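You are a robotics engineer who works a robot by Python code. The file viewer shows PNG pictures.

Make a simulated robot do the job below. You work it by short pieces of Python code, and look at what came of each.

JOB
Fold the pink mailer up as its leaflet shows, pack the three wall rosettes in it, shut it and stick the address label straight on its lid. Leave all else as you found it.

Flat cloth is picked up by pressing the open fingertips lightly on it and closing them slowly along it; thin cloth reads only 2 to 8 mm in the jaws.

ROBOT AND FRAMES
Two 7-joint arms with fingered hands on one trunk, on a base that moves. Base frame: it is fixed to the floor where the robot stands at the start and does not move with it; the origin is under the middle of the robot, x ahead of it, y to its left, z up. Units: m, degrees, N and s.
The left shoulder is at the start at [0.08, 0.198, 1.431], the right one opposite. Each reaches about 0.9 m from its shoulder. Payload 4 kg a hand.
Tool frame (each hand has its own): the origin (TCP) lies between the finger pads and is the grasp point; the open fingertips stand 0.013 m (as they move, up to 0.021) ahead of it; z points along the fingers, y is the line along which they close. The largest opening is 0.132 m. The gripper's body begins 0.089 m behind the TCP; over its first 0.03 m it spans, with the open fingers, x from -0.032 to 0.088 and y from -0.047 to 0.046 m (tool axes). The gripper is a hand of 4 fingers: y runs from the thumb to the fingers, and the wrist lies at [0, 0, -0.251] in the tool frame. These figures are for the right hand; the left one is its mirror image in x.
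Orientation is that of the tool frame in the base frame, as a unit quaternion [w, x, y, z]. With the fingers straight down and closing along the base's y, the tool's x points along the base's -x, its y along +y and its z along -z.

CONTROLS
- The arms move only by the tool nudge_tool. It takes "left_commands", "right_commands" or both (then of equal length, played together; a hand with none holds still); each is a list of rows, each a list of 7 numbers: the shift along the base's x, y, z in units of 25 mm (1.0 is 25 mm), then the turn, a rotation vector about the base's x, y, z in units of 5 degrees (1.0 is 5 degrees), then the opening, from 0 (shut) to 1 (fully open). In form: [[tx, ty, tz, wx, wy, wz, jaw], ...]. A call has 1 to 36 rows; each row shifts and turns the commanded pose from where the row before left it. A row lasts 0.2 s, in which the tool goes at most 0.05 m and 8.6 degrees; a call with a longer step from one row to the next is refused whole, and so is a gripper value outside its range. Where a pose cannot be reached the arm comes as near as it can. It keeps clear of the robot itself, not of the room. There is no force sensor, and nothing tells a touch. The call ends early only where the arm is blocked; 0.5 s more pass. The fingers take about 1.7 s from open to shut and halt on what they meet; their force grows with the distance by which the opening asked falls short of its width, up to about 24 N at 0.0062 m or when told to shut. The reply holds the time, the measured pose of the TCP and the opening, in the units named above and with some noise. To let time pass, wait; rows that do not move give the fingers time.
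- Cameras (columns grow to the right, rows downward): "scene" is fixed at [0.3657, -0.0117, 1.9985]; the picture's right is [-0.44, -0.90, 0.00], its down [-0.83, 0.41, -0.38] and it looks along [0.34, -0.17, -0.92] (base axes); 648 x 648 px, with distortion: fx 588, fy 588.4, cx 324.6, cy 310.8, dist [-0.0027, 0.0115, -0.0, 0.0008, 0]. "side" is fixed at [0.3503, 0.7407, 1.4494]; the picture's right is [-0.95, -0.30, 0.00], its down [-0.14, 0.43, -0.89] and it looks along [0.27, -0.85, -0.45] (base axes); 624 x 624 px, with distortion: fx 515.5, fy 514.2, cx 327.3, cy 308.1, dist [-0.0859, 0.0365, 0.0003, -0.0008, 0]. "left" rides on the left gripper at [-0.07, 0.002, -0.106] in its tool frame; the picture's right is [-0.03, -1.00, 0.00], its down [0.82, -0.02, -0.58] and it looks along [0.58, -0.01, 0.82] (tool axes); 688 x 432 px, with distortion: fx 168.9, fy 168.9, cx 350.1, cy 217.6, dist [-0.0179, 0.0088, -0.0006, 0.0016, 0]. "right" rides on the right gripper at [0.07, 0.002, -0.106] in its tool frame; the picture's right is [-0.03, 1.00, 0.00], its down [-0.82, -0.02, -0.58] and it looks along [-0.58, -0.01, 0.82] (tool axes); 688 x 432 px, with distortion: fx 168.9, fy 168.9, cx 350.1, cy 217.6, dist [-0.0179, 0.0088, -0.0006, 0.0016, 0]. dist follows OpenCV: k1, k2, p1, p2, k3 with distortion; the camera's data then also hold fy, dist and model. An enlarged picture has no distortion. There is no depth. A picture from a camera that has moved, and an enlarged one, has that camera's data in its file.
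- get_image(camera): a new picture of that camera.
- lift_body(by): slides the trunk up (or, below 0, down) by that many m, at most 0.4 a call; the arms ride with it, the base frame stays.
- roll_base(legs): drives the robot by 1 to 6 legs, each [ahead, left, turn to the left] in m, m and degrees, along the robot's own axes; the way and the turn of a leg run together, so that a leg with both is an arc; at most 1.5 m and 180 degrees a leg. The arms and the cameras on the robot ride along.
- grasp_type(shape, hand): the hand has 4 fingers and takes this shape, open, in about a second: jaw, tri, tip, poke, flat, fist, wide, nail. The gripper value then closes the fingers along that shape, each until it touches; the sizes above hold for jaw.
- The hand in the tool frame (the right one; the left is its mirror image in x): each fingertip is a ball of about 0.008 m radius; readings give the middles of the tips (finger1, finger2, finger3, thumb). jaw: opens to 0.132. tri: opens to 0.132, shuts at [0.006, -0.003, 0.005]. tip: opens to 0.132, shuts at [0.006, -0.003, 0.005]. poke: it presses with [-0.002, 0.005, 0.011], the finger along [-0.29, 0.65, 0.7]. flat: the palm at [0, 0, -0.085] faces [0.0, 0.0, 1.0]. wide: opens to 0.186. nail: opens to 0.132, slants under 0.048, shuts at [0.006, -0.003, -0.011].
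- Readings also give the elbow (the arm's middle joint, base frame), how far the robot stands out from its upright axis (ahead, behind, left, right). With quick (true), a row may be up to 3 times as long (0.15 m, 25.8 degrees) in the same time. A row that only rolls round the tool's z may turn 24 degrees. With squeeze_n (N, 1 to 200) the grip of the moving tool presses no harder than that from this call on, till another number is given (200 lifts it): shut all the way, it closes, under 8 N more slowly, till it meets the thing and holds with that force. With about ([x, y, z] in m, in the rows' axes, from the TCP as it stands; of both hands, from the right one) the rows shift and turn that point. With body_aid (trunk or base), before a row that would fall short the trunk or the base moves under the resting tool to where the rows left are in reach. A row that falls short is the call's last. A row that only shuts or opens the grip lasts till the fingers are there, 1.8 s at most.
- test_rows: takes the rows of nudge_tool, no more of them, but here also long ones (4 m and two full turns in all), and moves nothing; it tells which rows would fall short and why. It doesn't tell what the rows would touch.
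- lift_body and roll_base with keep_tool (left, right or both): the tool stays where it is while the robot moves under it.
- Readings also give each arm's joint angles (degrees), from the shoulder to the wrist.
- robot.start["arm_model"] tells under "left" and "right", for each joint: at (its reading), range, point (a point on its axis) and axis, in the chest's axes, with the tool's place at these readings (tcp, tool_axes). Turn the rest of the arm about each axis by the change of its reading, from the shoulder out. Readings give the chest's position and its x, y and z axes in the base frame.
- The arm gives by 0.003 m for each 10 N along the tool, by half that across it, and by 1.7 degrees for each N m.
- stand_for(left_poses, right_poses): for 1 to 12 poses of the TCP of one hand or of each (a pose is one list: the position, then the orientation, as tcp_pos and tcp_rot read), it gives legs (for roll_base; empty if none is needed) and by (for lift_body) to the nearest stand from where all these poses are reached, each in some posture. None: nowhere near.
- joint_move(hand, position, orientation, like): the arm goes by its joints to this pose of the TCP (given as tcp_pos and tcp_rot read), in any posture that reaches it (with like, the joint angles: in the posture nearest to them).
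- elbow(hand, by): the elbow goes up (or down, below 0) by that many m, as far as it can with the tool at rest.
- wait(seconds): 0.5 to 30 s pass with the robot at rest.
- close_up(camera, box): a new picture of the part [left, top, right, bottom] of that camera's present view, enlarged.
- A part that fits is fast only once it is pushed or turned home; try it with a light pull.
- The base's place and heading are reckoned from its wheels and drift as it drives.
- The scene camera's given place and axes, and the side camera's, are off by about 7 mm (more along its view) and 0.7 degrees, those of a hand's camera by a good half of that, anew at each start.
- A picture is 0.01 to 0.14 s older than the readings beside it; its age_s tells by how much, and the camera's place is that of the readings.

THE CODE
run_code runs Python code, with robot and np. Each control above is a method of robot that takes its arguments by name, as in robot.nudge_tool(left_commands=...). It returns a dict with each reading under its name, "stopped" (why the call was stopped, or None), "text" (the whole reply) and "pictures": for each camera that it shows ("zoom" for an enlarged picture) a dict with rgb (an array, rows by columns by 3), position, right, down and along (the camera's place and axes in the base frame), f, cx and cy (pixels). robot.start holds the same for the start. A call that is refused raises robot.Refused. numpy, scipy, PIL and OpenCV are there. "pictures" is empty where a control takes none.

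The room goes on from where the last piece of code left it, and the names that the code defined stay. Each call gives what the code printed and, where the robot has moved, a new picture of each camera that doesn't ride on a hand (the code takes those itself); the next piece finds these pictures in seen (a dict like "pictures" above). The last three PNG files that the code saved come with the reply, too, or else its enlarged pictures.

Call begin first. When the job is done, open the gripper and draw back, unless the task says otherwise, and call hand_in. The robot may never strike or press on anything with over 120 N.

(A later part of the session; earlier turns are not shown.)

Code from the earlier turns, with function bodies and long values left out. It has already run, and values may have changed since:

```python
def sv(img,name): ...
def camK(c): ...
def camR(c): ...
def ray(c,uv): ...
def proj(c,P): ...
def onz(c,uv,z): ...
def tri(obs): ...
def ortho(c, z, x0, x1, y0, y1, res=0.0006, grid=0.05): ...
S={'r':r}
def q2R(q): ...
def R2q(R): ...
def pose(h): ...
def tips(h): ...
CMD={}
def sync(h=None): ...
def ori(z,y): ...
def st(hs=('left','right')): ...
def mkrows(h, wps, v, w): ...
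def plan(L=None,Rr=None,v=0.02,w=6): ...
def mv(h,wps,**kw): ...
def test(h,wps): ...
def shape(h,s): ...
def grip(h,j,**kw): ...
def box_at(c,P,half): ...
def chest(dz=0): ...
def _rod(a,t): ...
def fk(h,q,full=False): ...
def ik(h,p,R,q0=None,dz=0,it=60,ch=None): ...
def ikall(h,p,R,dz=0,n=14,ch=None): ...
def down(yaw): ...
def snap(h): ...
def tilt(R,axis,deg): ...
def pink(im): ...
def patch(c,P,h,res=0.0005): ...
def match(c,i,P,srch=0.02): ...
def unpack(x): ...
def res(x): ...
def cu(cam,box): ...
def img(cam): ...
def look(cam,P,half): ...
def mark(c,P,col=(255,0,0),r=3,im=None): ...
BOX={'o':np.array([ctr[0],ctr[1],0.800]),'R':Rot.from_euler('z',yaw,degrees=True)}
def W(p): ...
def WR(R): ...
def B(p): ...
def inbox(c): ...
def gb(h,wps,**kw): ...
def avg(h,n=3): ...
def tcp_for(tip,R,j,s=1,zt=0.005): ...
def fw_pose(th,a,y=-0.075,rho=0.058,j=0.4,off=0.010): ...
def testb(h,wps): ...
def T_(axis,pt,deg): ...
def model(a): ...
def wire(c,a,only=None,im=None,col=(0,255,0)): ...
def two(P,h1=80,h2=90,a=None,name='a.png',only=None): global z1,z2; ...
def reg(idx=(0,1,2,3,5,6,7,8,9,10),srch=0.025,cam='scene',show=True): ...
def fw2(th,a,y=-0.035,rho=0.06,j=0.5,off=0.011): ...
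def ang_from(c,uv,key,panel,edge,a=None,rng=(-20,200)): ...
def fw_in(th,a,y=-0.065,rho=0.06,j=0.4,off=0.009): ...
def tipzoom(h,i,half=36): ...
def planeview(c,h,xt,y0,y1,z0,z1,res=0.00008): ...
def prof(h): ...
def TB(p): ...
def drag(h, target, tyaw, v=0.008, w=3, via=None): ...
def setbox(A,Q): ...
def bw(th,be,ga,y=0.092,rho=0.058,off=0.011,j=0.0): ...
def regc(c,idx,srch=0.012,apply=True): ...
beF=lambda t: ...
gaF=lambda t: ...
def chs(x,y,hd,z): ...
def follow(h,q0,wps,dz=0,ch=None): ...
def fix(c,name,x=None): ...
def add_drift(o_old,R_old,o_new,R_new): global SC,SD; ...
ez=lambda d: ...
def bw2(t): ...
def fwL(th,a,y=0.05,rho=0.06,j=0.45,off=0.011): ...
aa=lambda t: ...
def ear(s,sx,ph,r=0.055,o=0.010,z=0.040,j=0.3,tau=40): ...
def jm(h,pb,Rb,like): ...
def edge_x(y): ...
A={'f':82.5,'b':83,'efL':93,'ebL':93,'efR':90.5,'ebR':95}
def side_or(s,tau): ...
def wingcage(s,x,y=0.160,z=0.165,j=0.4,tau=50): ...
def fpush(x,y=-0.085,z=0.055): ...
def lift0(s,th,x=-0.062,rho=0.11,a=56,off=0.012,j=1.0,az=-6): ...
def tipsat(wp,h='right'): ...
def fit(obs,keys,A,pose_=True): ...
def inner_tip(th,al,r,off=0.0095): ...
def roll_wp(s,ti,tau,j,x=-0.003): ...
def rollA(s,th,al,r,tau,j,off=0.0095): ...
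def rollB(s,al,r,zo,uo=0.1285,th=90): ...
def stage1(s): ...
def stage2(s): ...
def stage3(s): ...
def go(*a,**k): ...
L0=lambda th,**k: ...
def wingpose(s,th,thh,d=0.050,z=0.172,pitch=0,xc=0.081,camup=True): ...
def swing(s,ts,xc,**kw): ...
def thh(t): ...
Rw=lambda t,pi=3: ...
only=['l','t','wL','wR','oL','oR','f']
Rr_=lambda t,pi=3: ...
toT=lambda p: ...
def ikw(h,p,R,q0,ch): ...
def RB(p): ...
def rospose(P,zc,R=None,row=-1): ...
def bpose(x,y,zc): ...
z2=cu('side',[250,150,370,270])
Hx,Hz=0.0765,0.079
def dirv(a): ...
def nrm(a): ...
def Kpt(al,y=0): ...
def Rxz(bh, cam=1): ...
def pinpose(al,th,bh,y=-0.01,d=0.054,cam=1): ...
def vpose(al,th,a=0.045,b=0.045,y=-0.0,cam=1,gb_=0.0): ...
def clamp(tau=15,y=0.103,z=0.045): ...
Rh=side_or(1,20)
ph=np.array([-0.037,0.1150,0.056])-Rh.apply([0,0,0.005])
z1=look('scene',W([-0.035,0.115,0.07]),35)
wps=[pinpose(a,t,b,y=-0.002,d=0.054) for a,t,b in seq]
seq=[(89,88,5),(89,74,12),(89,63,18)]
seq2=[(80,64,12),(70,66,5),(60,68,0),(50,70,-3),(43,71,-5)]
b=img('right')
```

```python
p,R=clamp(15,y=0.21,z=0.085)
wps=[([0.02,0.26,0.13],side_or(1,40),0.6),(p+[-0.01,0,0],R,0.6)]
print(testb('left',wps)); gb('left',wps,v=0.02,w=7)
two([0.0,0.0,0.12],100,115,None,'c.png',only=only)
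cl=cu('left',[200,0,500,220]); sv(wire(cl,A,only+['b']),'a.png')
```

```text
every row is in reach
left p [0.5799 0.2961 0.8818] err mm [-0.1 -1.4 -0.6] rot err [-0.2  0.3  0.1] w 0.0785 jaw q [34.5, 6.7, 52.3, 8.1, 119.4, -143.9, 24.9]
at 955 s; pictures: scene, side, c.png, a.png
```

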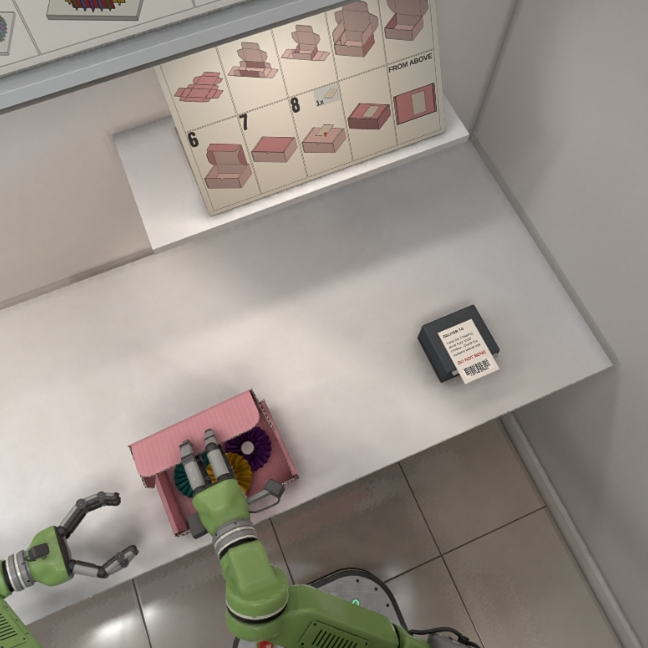

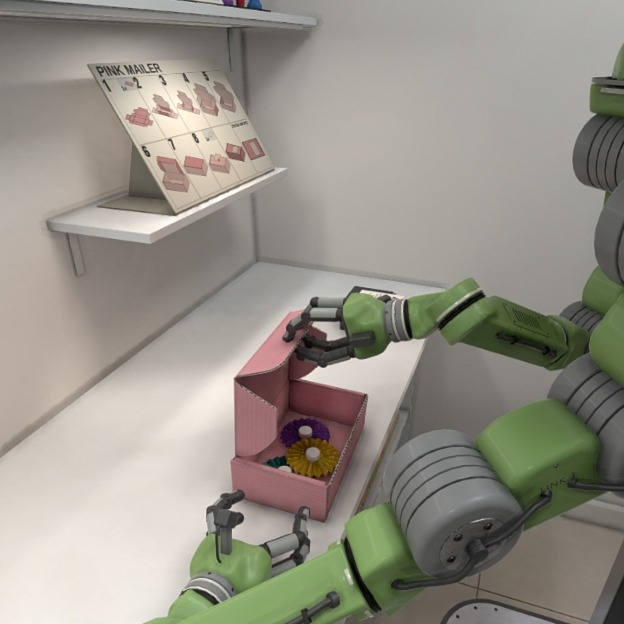

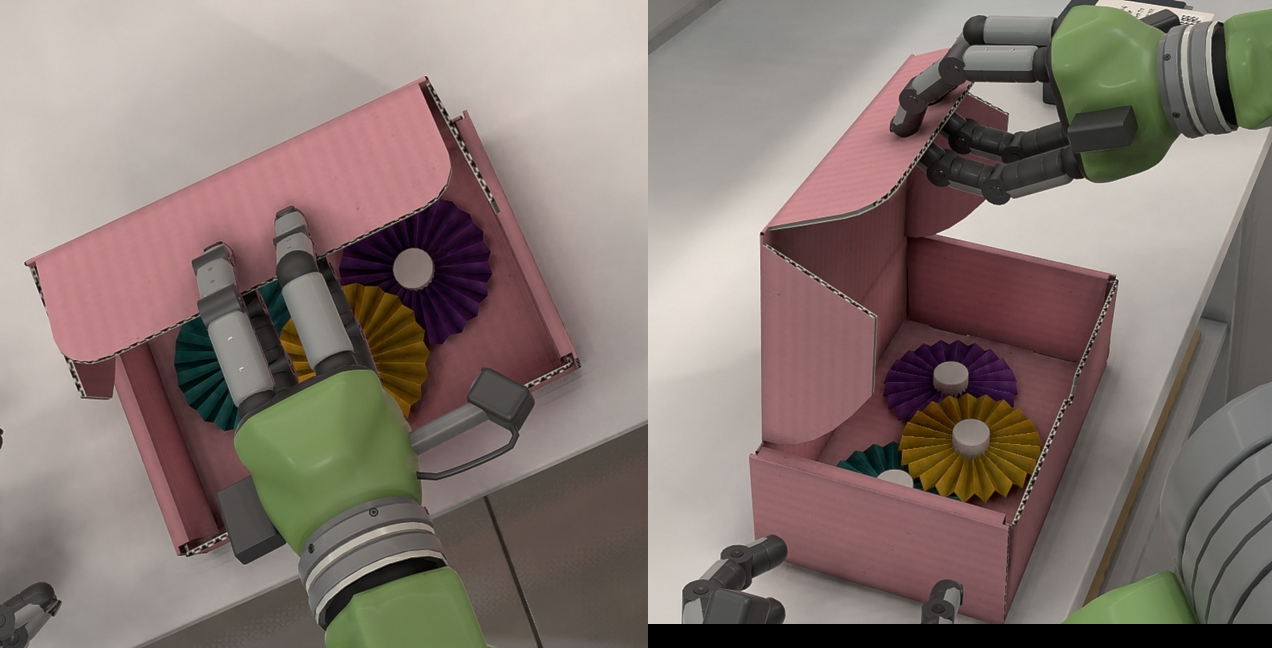

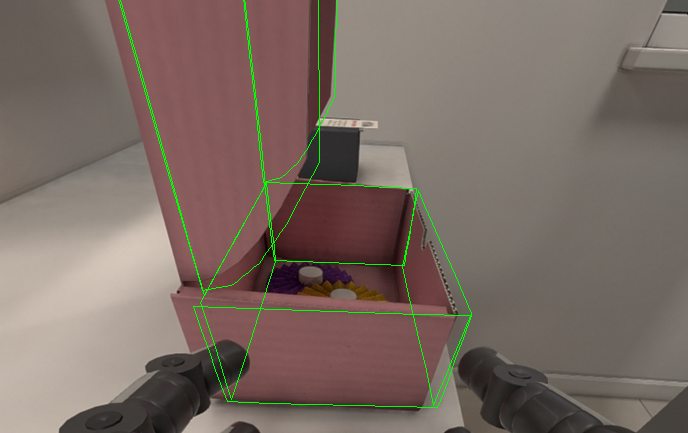

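```python
gb('right',[pinpose(89,77,12,y=-0.002,d=0.055)],v=0.005,w=4)
two([0.0,0.0,0.12],100,115,None,'c.png',only=only)
cl=cu('left',[200,0,500,220]); sv(wire(cl,A,only+['b']),'a.png')
```

```text
right p [0.5997 0.0964 1.0405] err mm [-2.1  1.6  1. ] rot err [-0.3 -0.1  0.1] w 0.0012 jaw q [-47.4, -31.9, 37.7, 105.4, -39.3, -63.3, -110.4]
at 956 s; pictures: scene, side, c.png, a.png
```

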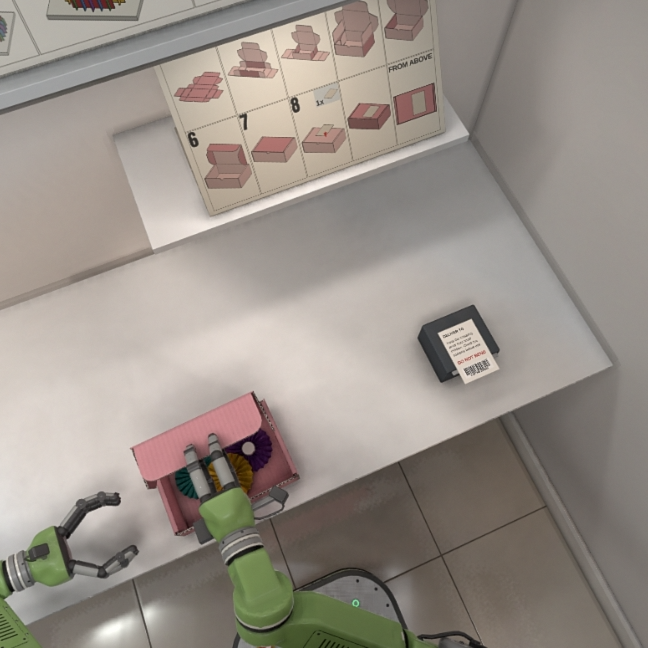

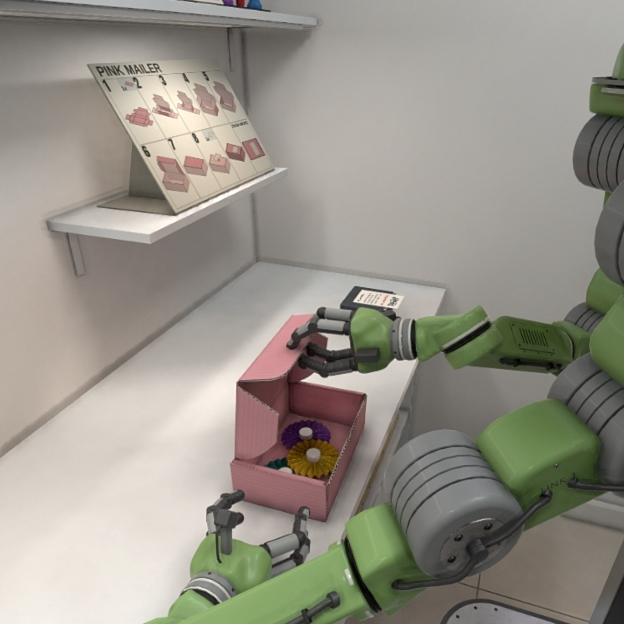

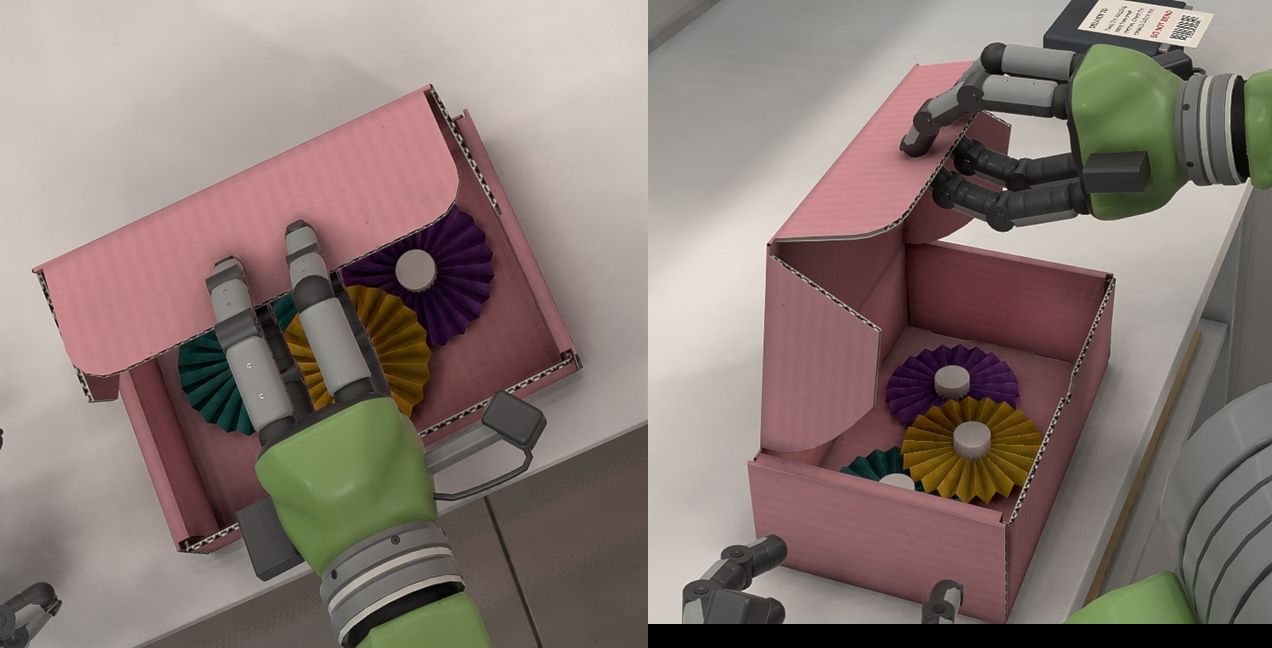

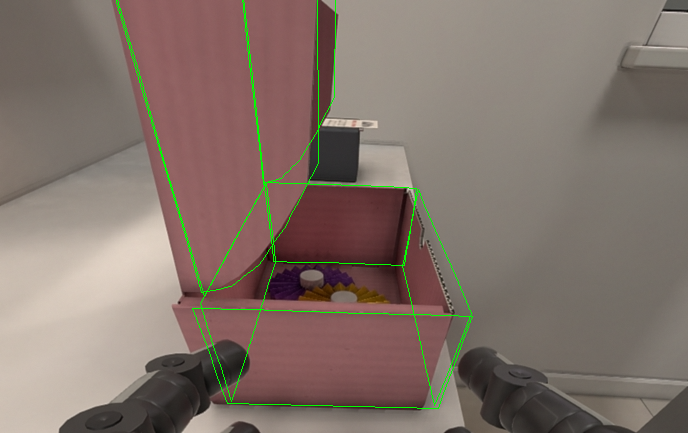

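```python
A['l']=6;A['t']=72;A['f']=90
obs=[(z2,'oL',2,(748-648,461)),(z2,'oL',1,(1006-648,523)),(z2,'oL',0,(1005-648,623)),(z2,'oL',3,(756-648,559)),(z1,'oL',1,(178,551)),(z1,'oR',1,(580,356)),(z1,'oR',2,(467,109)),(cl,'oL',2,(172,305)),(cl,'oL',1,(450,315)),(z1,'l',2,(35,270)),(z2,'l',2,(768-648,244)),(z1,'l',1,(430,87))]
fit(obs,['l'],A)
Pp=B(tips('right').mean(0)); al=90-A['l']-0.4; K=Kpt(al); d=Pp-K; print(Pp,K,'d',np.hypot(d[0],d[2]),'beta',np.degrees(np.arctan2(d[2],-d[0])),'theta',al-np.degrees(np.arctan2(d[2],-d[0])))
```

```text
box [0.5967 0.0977 0.8   ] -1.13 {'l': 6.7} res [1.4 3.9 1.2 4.3 1.8 3.7 0.3 3.5 4.4 1.8 1.9 3.3]
[ 0.007  -0.0013  0.2396] [0.0582 0.     0.2259] d 0.052984141894442845 beta 14.993537642612225 theta 67.90646235738777
at 956 s; pictures: none, as the robot has not moved
```

```python
seq2=[(80,72,8),(74,73,4),(68,74,1),(61,75,-2)]
gb('right',[pinpose(a,t,b,y=-0.002,d=0.0535) for a,t,b in seq2],v=0.006,w=3)
A['l']=29;A['t']=74
two([0.0,0.0,0.12],100,115,A,'c.png',only=only)
cl=cu('left',[200,0,500,220]); sv(wire(cl,A,only+['b']),'a.png')
```

```text
right p [0.5426 0.0983 0.9975] err mm [-2.   1.6  2.2] rot err [-0.3 -0.2  0.1] w 0.0013 jaw q [-59.0, -32.3, 22.1, 103.1, -73.2, -64.8, -74.5]
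at 960 s; pictures: scene, side, c.png, a.png
```

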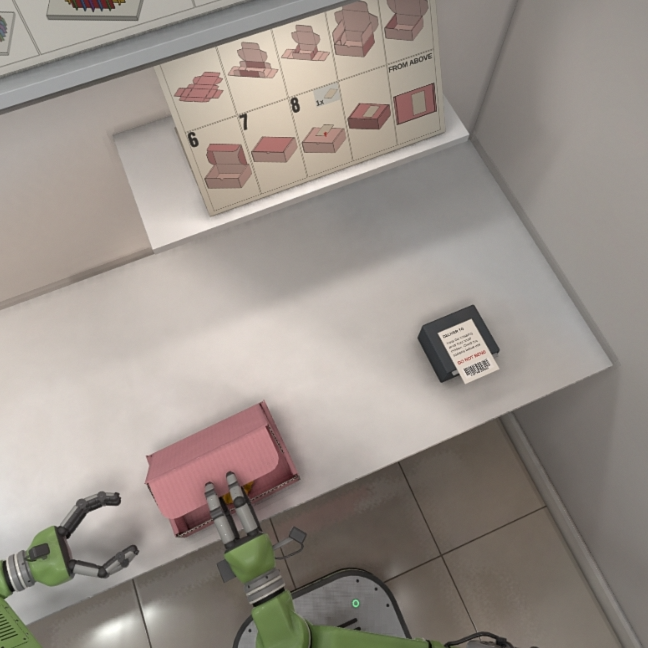

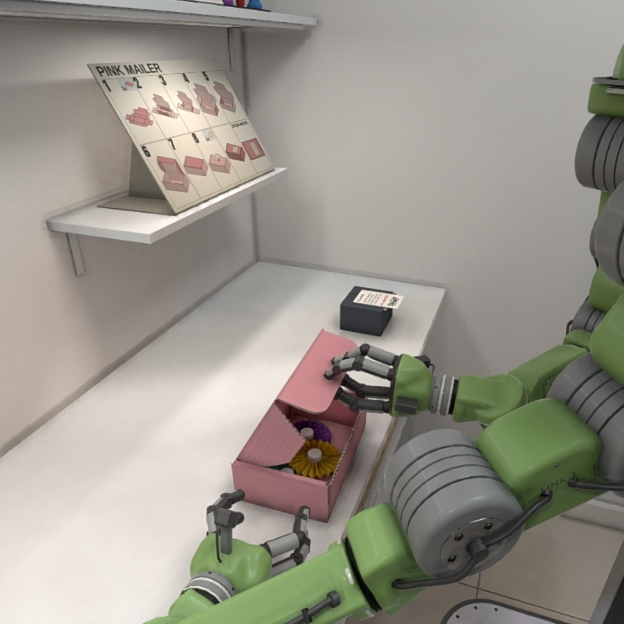

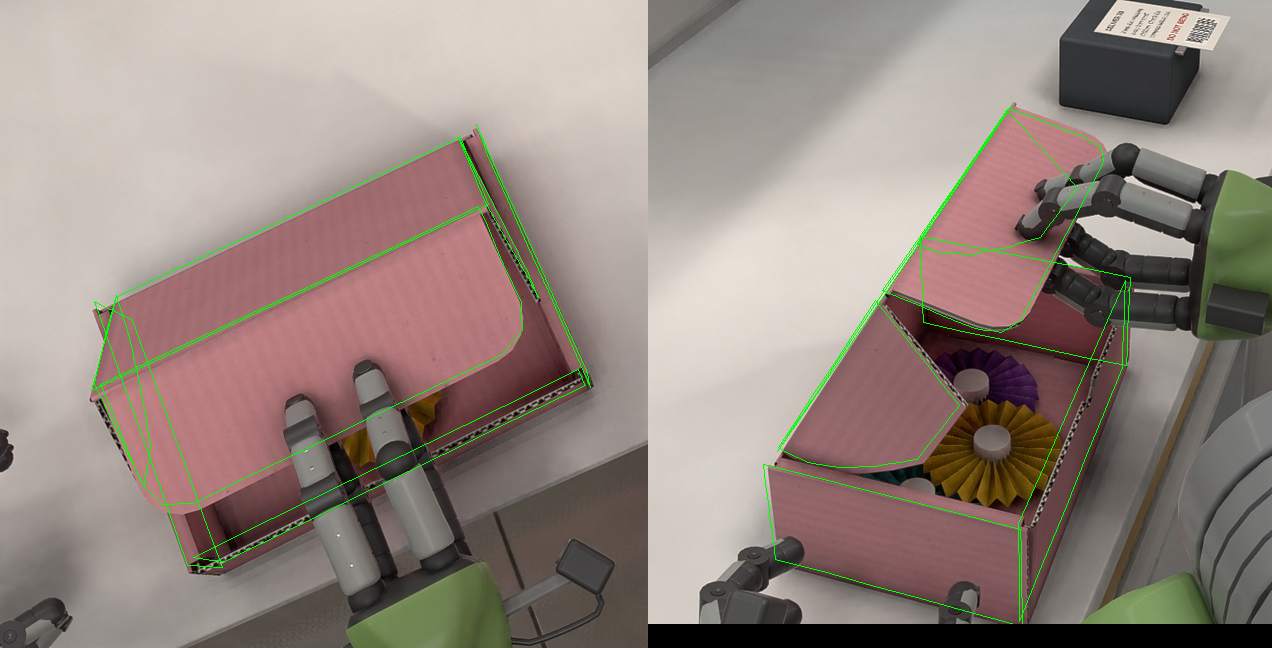

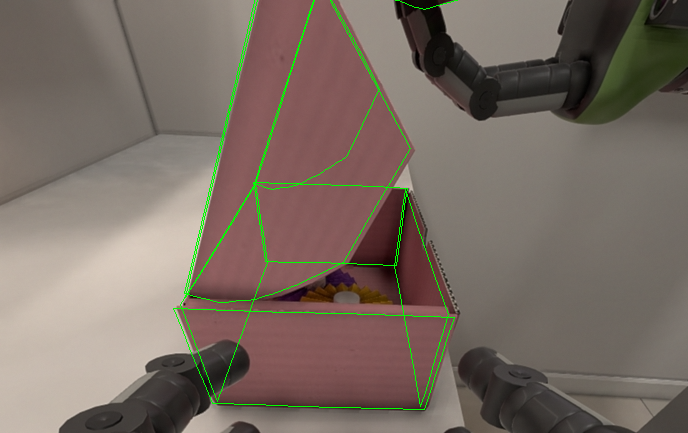

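```python
BOX['o']=W([-0.003,0,0])
seq2=[(55,77,-4),(49,78,-6),(44,78,-8)]
wps=[pinpose(a,t,b,y=-0.002,d=0.0535) for a,t,b in seq2]; print(testb('right',wps))
gb('right',wps,v=0.004,w=3)
A['l']=46;A['t']=77
two([0.0,0.0,0.12],100,115,None,'c.png',only=only)
cl=cu('left',[200,0,500,220]); cr=img('right'); sv(np.vstack([wire(cl,A,only+['b']),wire(cr,A,only)]),'a.png')
```

```text
every row is in reach
right p [0.5114 0.0979 0.9524] err mm [-3.1  0.6  1.2] rot err [-0.3 -0.3  0.2] w 0.0007 jaw q [-65.0, -28.6, 14.3, 94.7, -83.4, -75.1, -54.0]
at 963 s; pictures: scene, side, c.png, a.png
```

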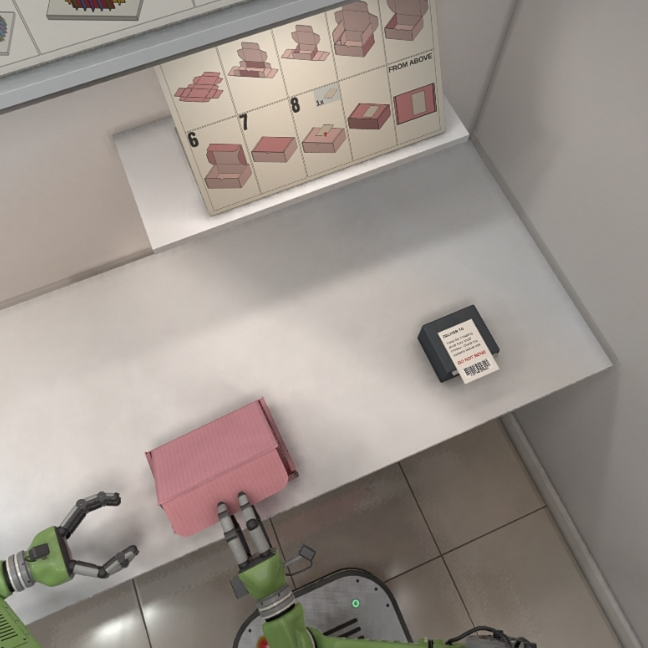

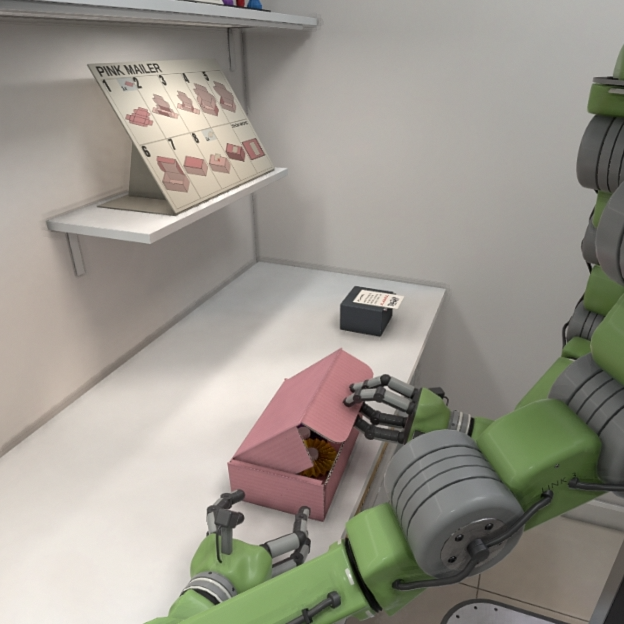

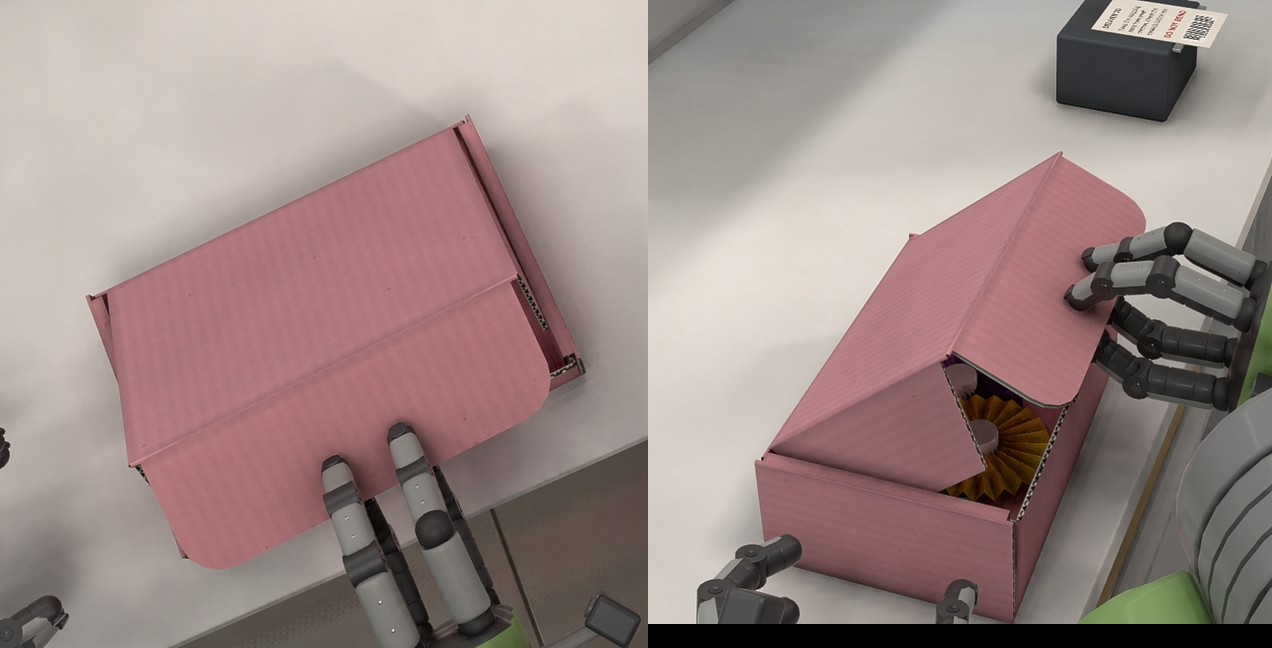

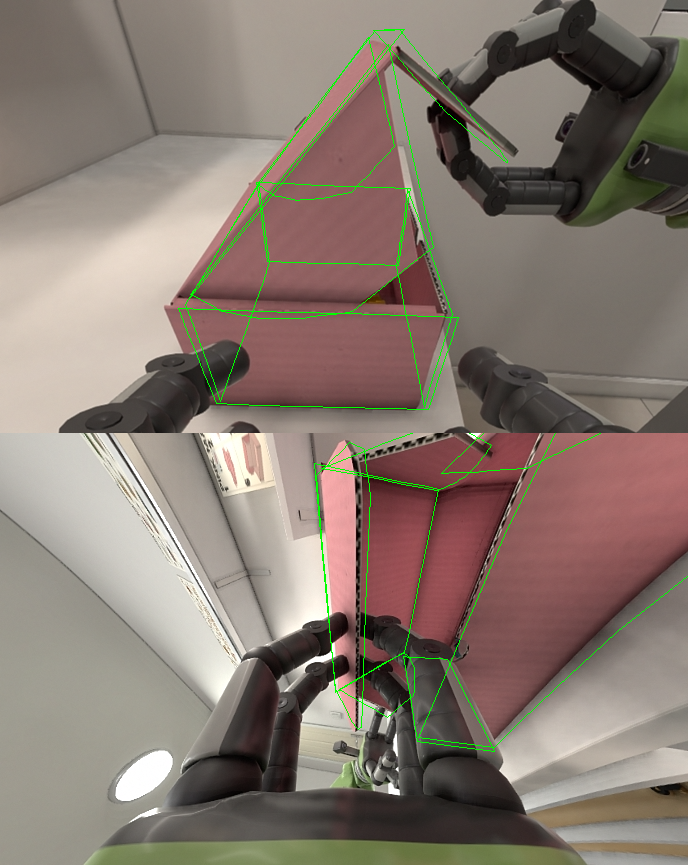

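```python
obs=[(z2,'oL',2,(755-648,460)),(z2,'oL',1,(1012-648,520)),(z2,'oL',0,(1012-648,619)),(z1,'oL',2,(87,297)),(z1,'oR',1,(584,360)),(z1,'oR',2,(468,114)),(cl,'oL',2,(165,306)),(cl,'oL',1,(444,315)),(z1,'l',2,(130,466)),(z2,'l',2,(949-648,356)),(z1,'l',1,(518,274)),(z2,'l',1,(1061-648,153))]
fit(obs,['l'],A)
def lidpress(al,a=0.035,y=0.0,gap=0.0,j=0.3):
    Pb=np.array([Hx,y,Hz])+a*dirv(al)+(0.009+gap)*nrm(al); R=down(180)
    return (Pb-R.apply([-0.018,0,0.005]),R,j)
print(lidpress(45),down(180).apply([-1,0,0]))
al=90-A['l']
wps=[([0.03,0.25,0.15],side_or(1,40),0.3),([0.085,0.20,0.15],side_or(1,8),0.3),([0.10,0.10,0.145],down(180),0.3),(lidpress(al,gap=0.022)[0],down(180),0.3)]
print(follow('left',S['r']['left_joint angles'],wps),testb('left',wps))
```

```text
box [0.6011 0.0972 0.8   ] -0.69 {'l': 49.4} res [0.7 3.8 2.9 4.4 3.9 1.6 3.  3.1 4.8 3.6 0.9 0.9]
(array([ 0.0761, -0.    ,  0.1151]), Rotation.from_matrix(array([[ 1., -0.,  0.],
                            [-0., -1.,  0.],
                            [-0.,  0., -1.]])), 0.3) [-1.  0.  0.]
[([28, 7, 50, 49, 113, -161, -26], 0.1), ([6, 17, 39, 61, 77, -158, -20], 0.0), ([-9, 26, 30, 59, 63, -151, -14], 0.0), ([-19, 31, 23, 56, 56, -142, -11], 0.0)] every row is in reach
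at 963 s; pictures: scene, side
```

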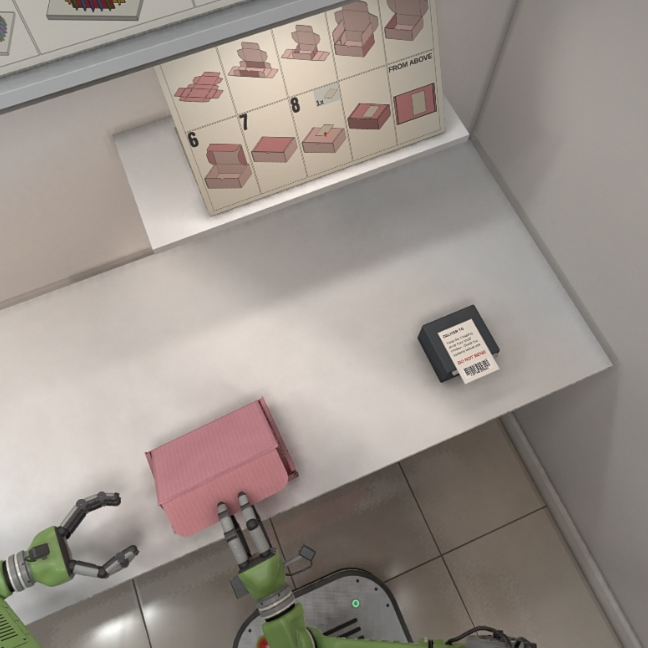

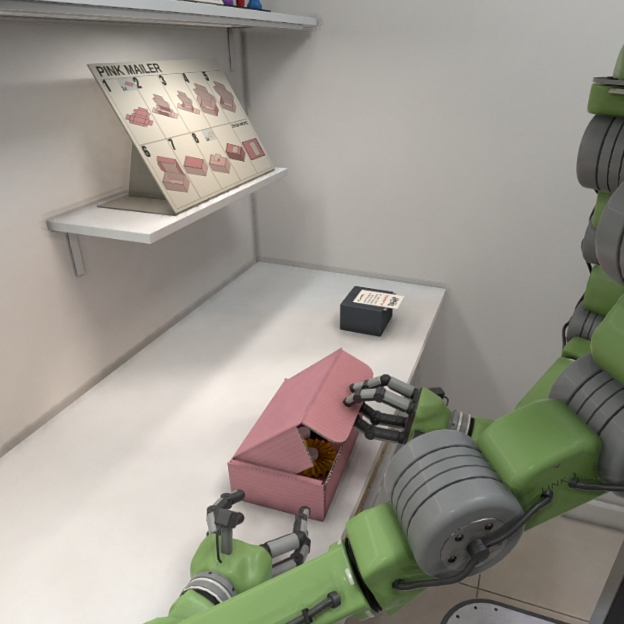

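```python
gb('left',wps,v=0.02,w=6)
gb('left',[lidpress(al,gap=0.004)],v=0.006)
A['t']=80
two([0.0,0.0,0.12],100,115,A,'c.png',only=only)
cl=img('left'); cr=img('right'); sv(np.vstack([wire(cl,A,only+['b']),wire(cr,A,only)]),'a.png')
```

```text
left p [0.6904 0.096  0.9291] err mm [ 1.2 -0.2 -1.2] rot err [-0.1 -0.2  0.1] w 0.0379 jaw q [-19.1, 24.7, 39.8, 41.2, 49.4, -133.6, -17.5]
left p [0.6792 0.0958 0.9169] err mm [ 1.7 -0.5  0.3] rot err [-0.1 -0.2  0.1] w 0.0379 jaw q [-19.6, 21.4, 39.8, 43.0, 47.6, -130.9, -18.9]
at 972 s; pictures: scene, side, c.png, a.png
```

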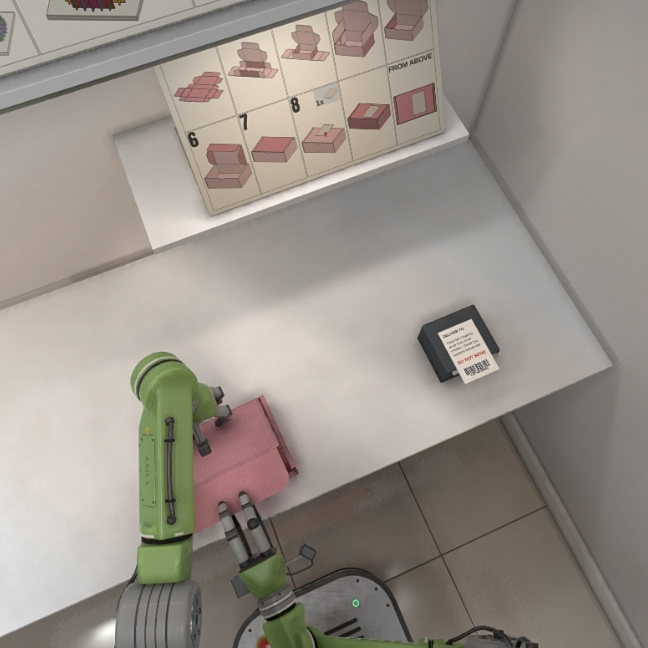

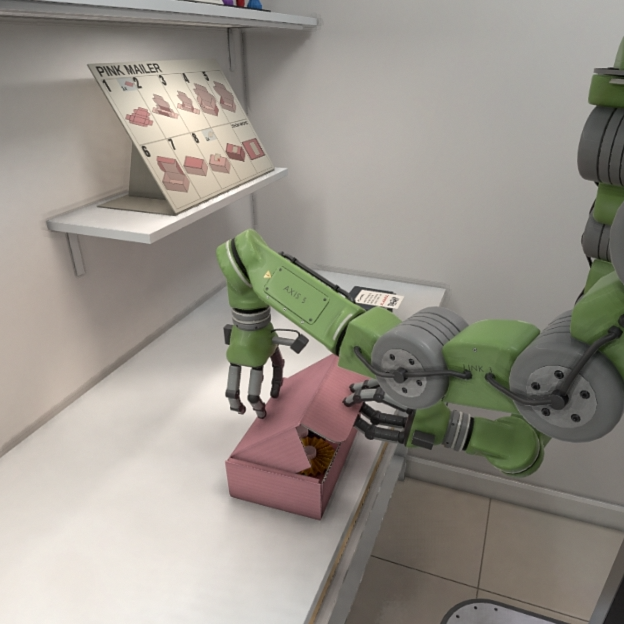

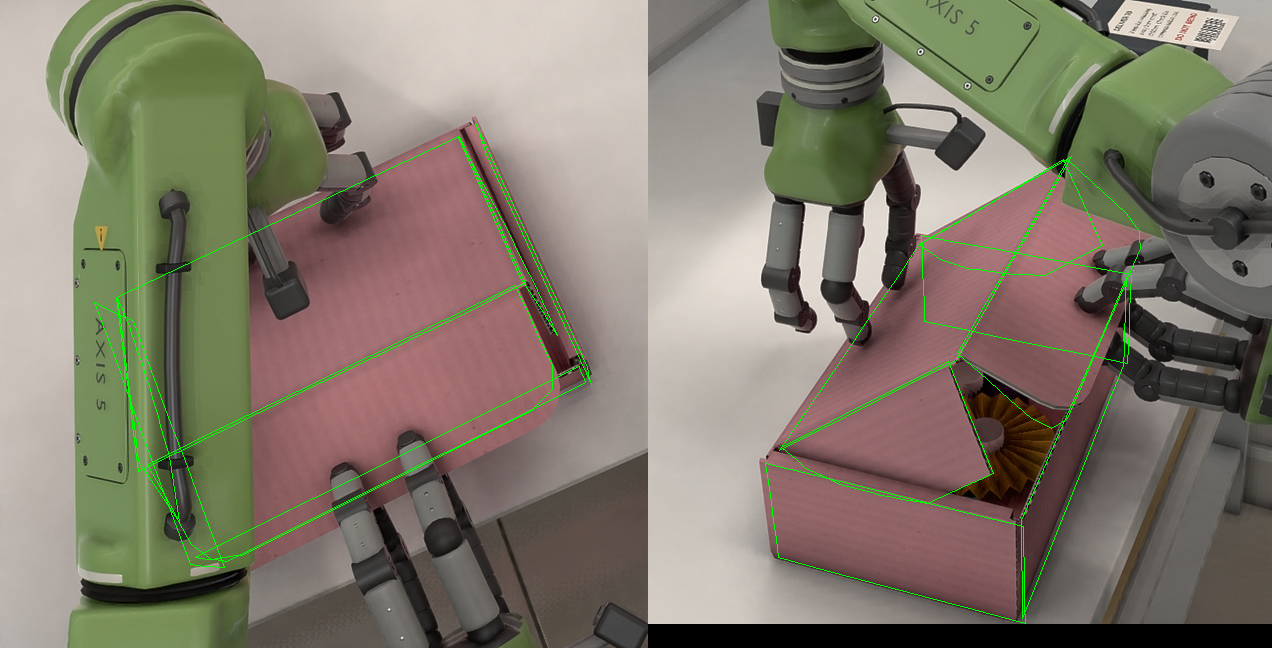

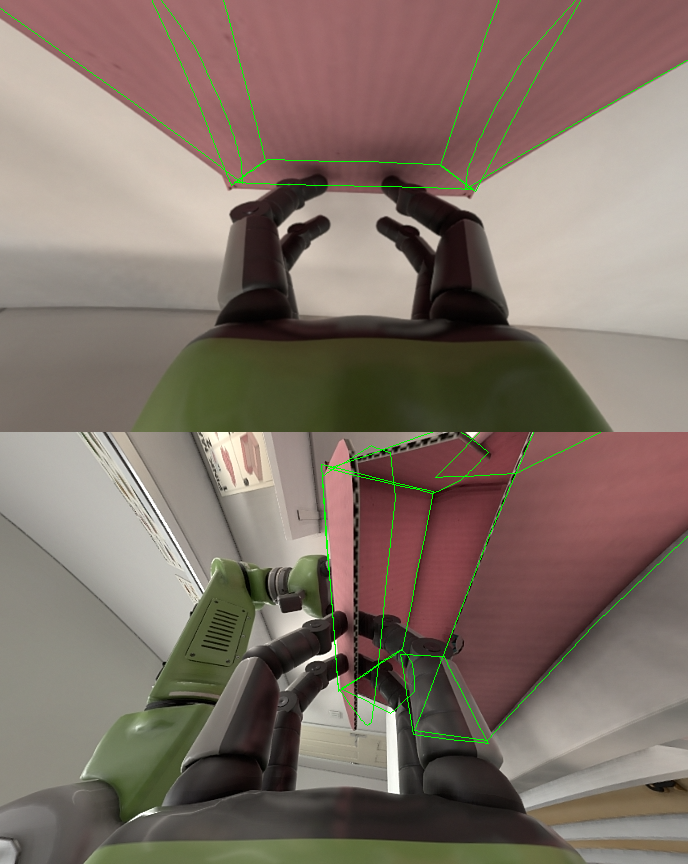

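```python
gb('left',[(B(CMD['left'][0])+[0,0,-0.006],None,None)],v=0.003)
grip('right',0.12,squeeze_n=200); grip('right',0.22)
st()
pr=B(CMD['right'][0])
gb('right',[(pr+[-0.018,0,-0.008],None,None),(pr+[-0.040,0,-0.010],None,None)],v=0.008)
two([0.0,0.0,0.12],100,115,None,'c.png',only=only)
cr=img('right'); sv(wire(cr,A,only),'a.png')
```

```text
left p [0.6792 0.0956 0.9154] err mm [ 1.7 -0.7  4.8] rot err [-0.1 -0.3  0.1] w 0.0412 jaw q [-19.5, 21.7, 39.2, 42.9, 47.1, -130.1, -19.4]
right p [0.5128 0.0976 0.9526] err mm [-1.7  0.3  1.4] rot err [-0.2  0.1  0. ] w 0.0146 jaw q [-65.5, -27.8, 14.0, 92.3, -83.3, -76.1, -52.0]
right p [0.5129 0.0976 0.9522] err mm [-1.6  0.3  1. ] rot err [-0.2  0.1  0. ] w 0.0284 jaw q [-65.5, -27.7, 14.0, 92.2, -83.3, -76.2, -51.9]
left p [0.6799 0.0951 0.9127] err mm [ 2.4 -1.2  2.1] rot err [-0.  -0.1 -0. ] w 0.0395 jaw q [-19.6, 21.6, 39.1, 42.9, 47.0, -130.1, -19.5]
right p [0.5129 0.0976 0.9522] err mm [-1.6  0.3  1. ] rot err [-0.2  0.1  0. ] w 0.0284 jaw q [-65.5, -27.7, 14.0, 92.2, -83.3, -76.2, -51.9]
right p [0.4731 0.0985 0.9409] err mm [-1.4  0.7 -0.3] rot err [-0.2  0.1  0. ] w 0.0285 jaw q [-75.6, -29.1, 12.7, 92.5, -76.3, -89.0, -47.2]
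at 977 s; pictures: scene, side, c.png, a.png
```

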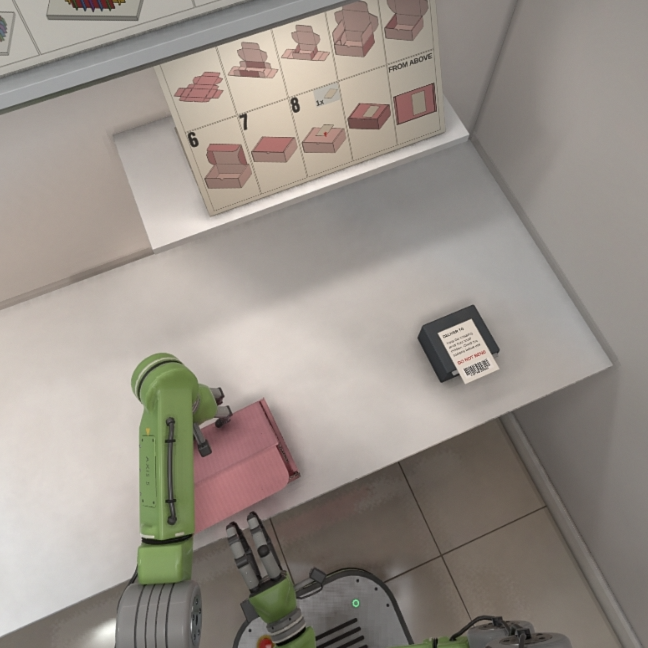

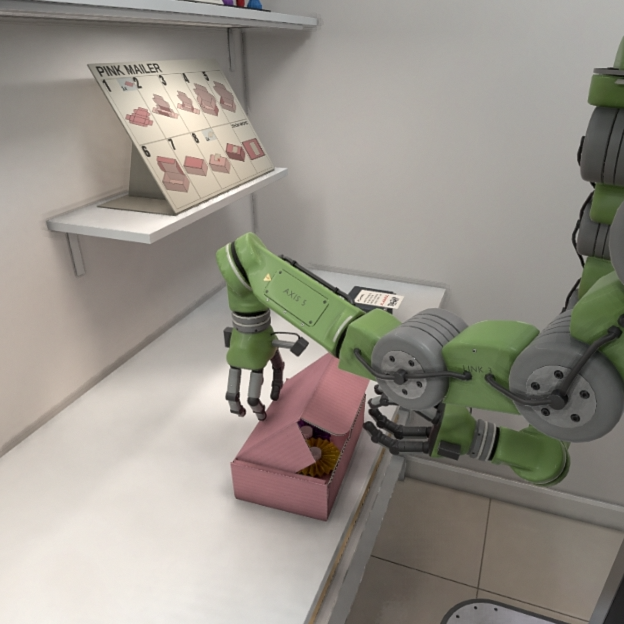

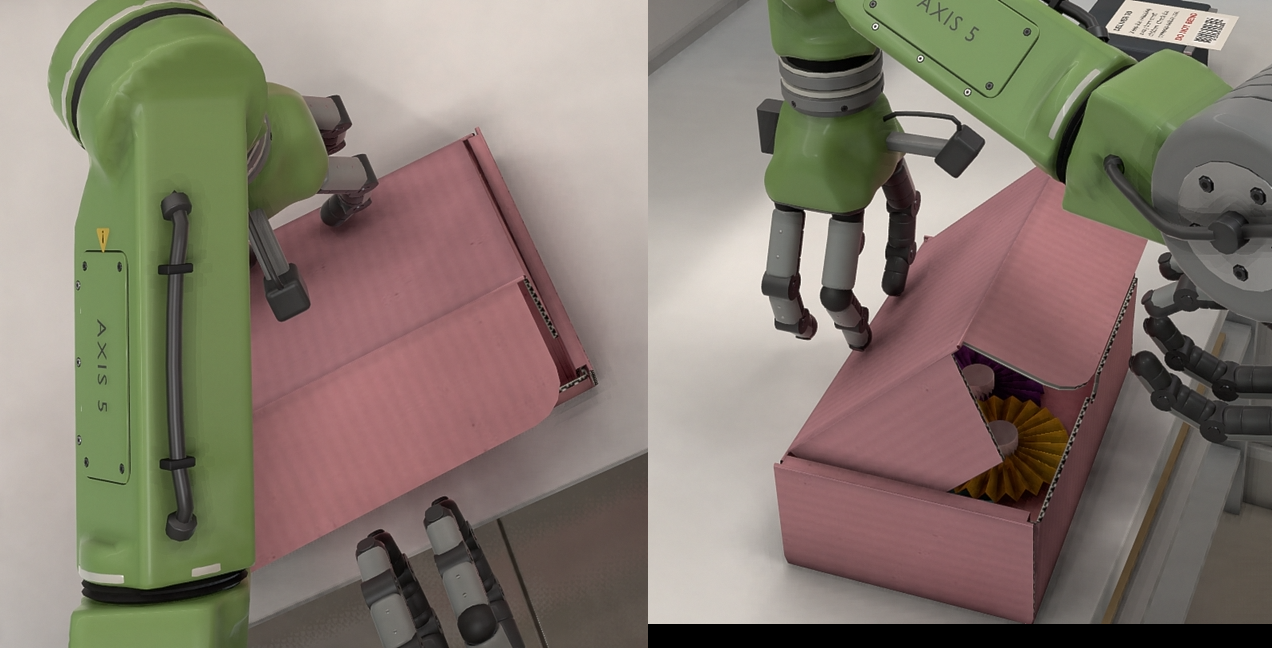

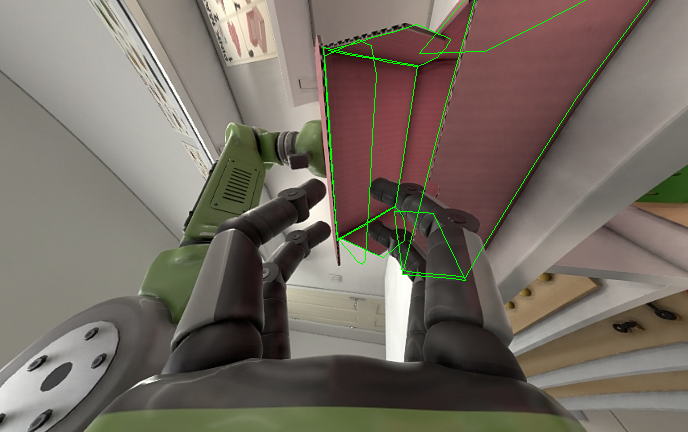

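```python
A['t']=62
obs=[(z2,'oL',2,(774-648,463)),(z2,'oL',1,(1033-648,523)),(z2,'oL',0,(1032-648,621)),(z2,'oL',3,(787-648,562)),(z1,'oR',1,(596,370)),(z1,'oR',2,(479,127)),(z2,'l',2,(959-648,346)),(z1,'l',1,(526,275)),(cr,'l',1,(321,40)),(cr,'t',4,(339,265)),(z2,'t',5,(1082-648,388))]
fit(obs,['l','t'],A)
tl=B(tips('left')); print(tl)
al=90-A['l']-0.4; nb=tl[np.argsort(tl[:,0])[:2]].mean(0)-[Hx,0,Hz]; print('a',nb@dirv(al),'n',nb@nrm(al),'alpha',al)
print(B(CMD['left'][0]),B(CMD['right'][0]))
```

```text
box [0.5977 0.0948 0.8   ] -0.02 {'l': 46.9, 't': 59.1} res [0.6 1.2 3.1 4.1 2.6 1.8 3.5 2.  5.3 1.8 4.3]
[[ 0.064  -0.0247  0.1082]
 [ 0.0998 -0.0252  0.1089]
 [ 0.0995  0.0303  0.1083]
 [ 0.0643  0.0288  0.1076]]
a 0.028676940706009176 n 0.012814754205866101 alpha 42.7
[0.0798 0.0016 0.1106] [-0.1232  0.0029  0.1412]
at 977 s; pictures: none, as the robot has not moved
```

```python
def pushpose(al,th,bh,b=0.050,y=0.0,gap=0.0):
    Pb=Kpt(al,y)+b*dirv(al-th)+(0.0115+gap)*nrm(al-th); R=Rxz(bh)
    return (Pb-R.apply([0,0.0065,0.005]),R,0.0)
print(Rxz(20).apply([0,1,0]))
pr=B(CMD['right'][0])
app=[(pr+[-0.015,0,0.0],None,0.0),(pr+[-0.015,0,0.06],Rxz(20),0.0),pushpose(43,59,48,gap=0.015),pushpose(43,59,48,gap=0.002)]
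sw=[pushpose(42,70,44),pushpose(41,82,36),pushpose(40,94,28),pushpose(39,106,20),pushpose(30,106,15),pushpose(24,103,12)]
print(testb('right',app+sw)); print(follow('right',S['r']['right_joint angles'],app[1:]+sw)); print([np.round(w[0],3) for w in app+sw])
```

```text
[-0.342   0.     -0.9397]
every row is in reach
[([-75, -43, 30, 119, -37, -94, -84], 0.1), ([-48, -34, 48, 111, 9, -112, -109], 0.0), ([-48, -33, 46, 110, 8, -109, -110], 0.2), ([-50, -34, 41, 112, 0, -101, -110], 0.0), ([-54, -36, 35, 113, -14, -88, -107], 0.1), ([-56, -36, 29, 111, -28, -78, -101], 0.2), ([-58, -34, 23, 108, -42, -70, -93], 0.2), ([-61, -32, 18, 104, -54, -68, -81], 0.1), ([-63, -30, 15, 100, -61, -68, -72], 0.0)]
[array([-0.138,  0.003,  0.141]), array([-0.138,  0.003,  0.201]), array([-0.086, -0.   ,  0.2  ]), array([-0.082, -0.   ,  0.187]), array([-0.082, -0.   ,  0.173]), array([-0.081, -0.   ,  0.16 ]), array([-0.077, -0.   ,  0.149]), array([-0.071, -0.   ,  0.138]), array([-0.078, -0.   ,  0.115]), array([-0.083, -0.   ,  0.1  ])]
at 977 s; pictures: scene, side
```

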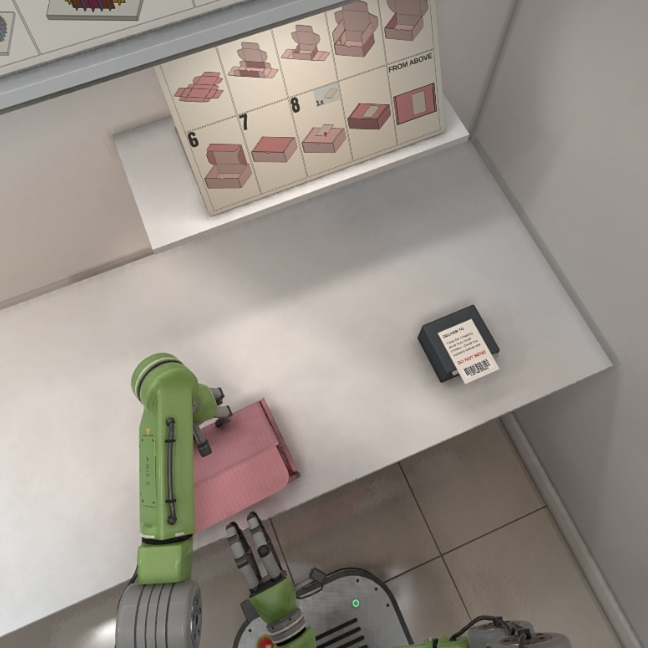

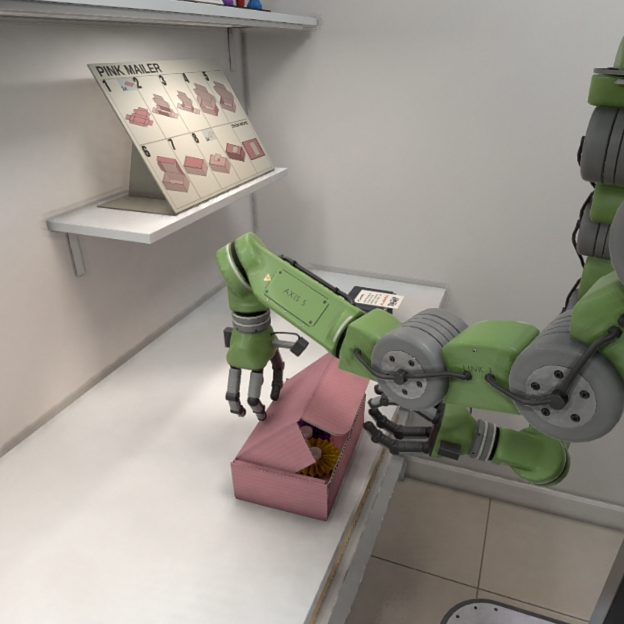

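```python
pl=B(CMD['left'][0])
gb('right',app[:2],v=0.02,w=7)
gb('left',[(pl+[-0.002,0,-0.003],None,None)],v=0.002)
gb('right',app[2:3],v=0.015,w=7)
two([0.0,0.0,0.12],100,115,A,'c.png',only=only)
cr=img('right'); sv(wire(cr,A,only),'a.png')
```

```text
right p [0.4584 0.099  1.002 ] err mm [-1.1  1.2  0.8] rot err [ 0.1 -0.   0.3] w 0.0002 jaw q [-76.0, -42.6, 29.8, 118.8, -37.1, -93.9, -83.5]
left p [0.677  0.0959 0.9066] err mm [ 1.5 -0.4 -1. ] rot err [-0.1 -0.1  0.1] w 0.0408 jaw q [-19.6, 20.9, 39.1, 43.4, 46.8, -129.5, -19.7]
right p [0.511  0.0975 1.0007] err mm [-1.1  2.7  1. ] rot err [-0.  -0.3  0.1] w 0.0002 jaw q [-49.2, -33.7, 47.4, 111.6, 8.6, -112.4, -108.4]
at 982 s; pictures: scene, side, c.png, a.png
```

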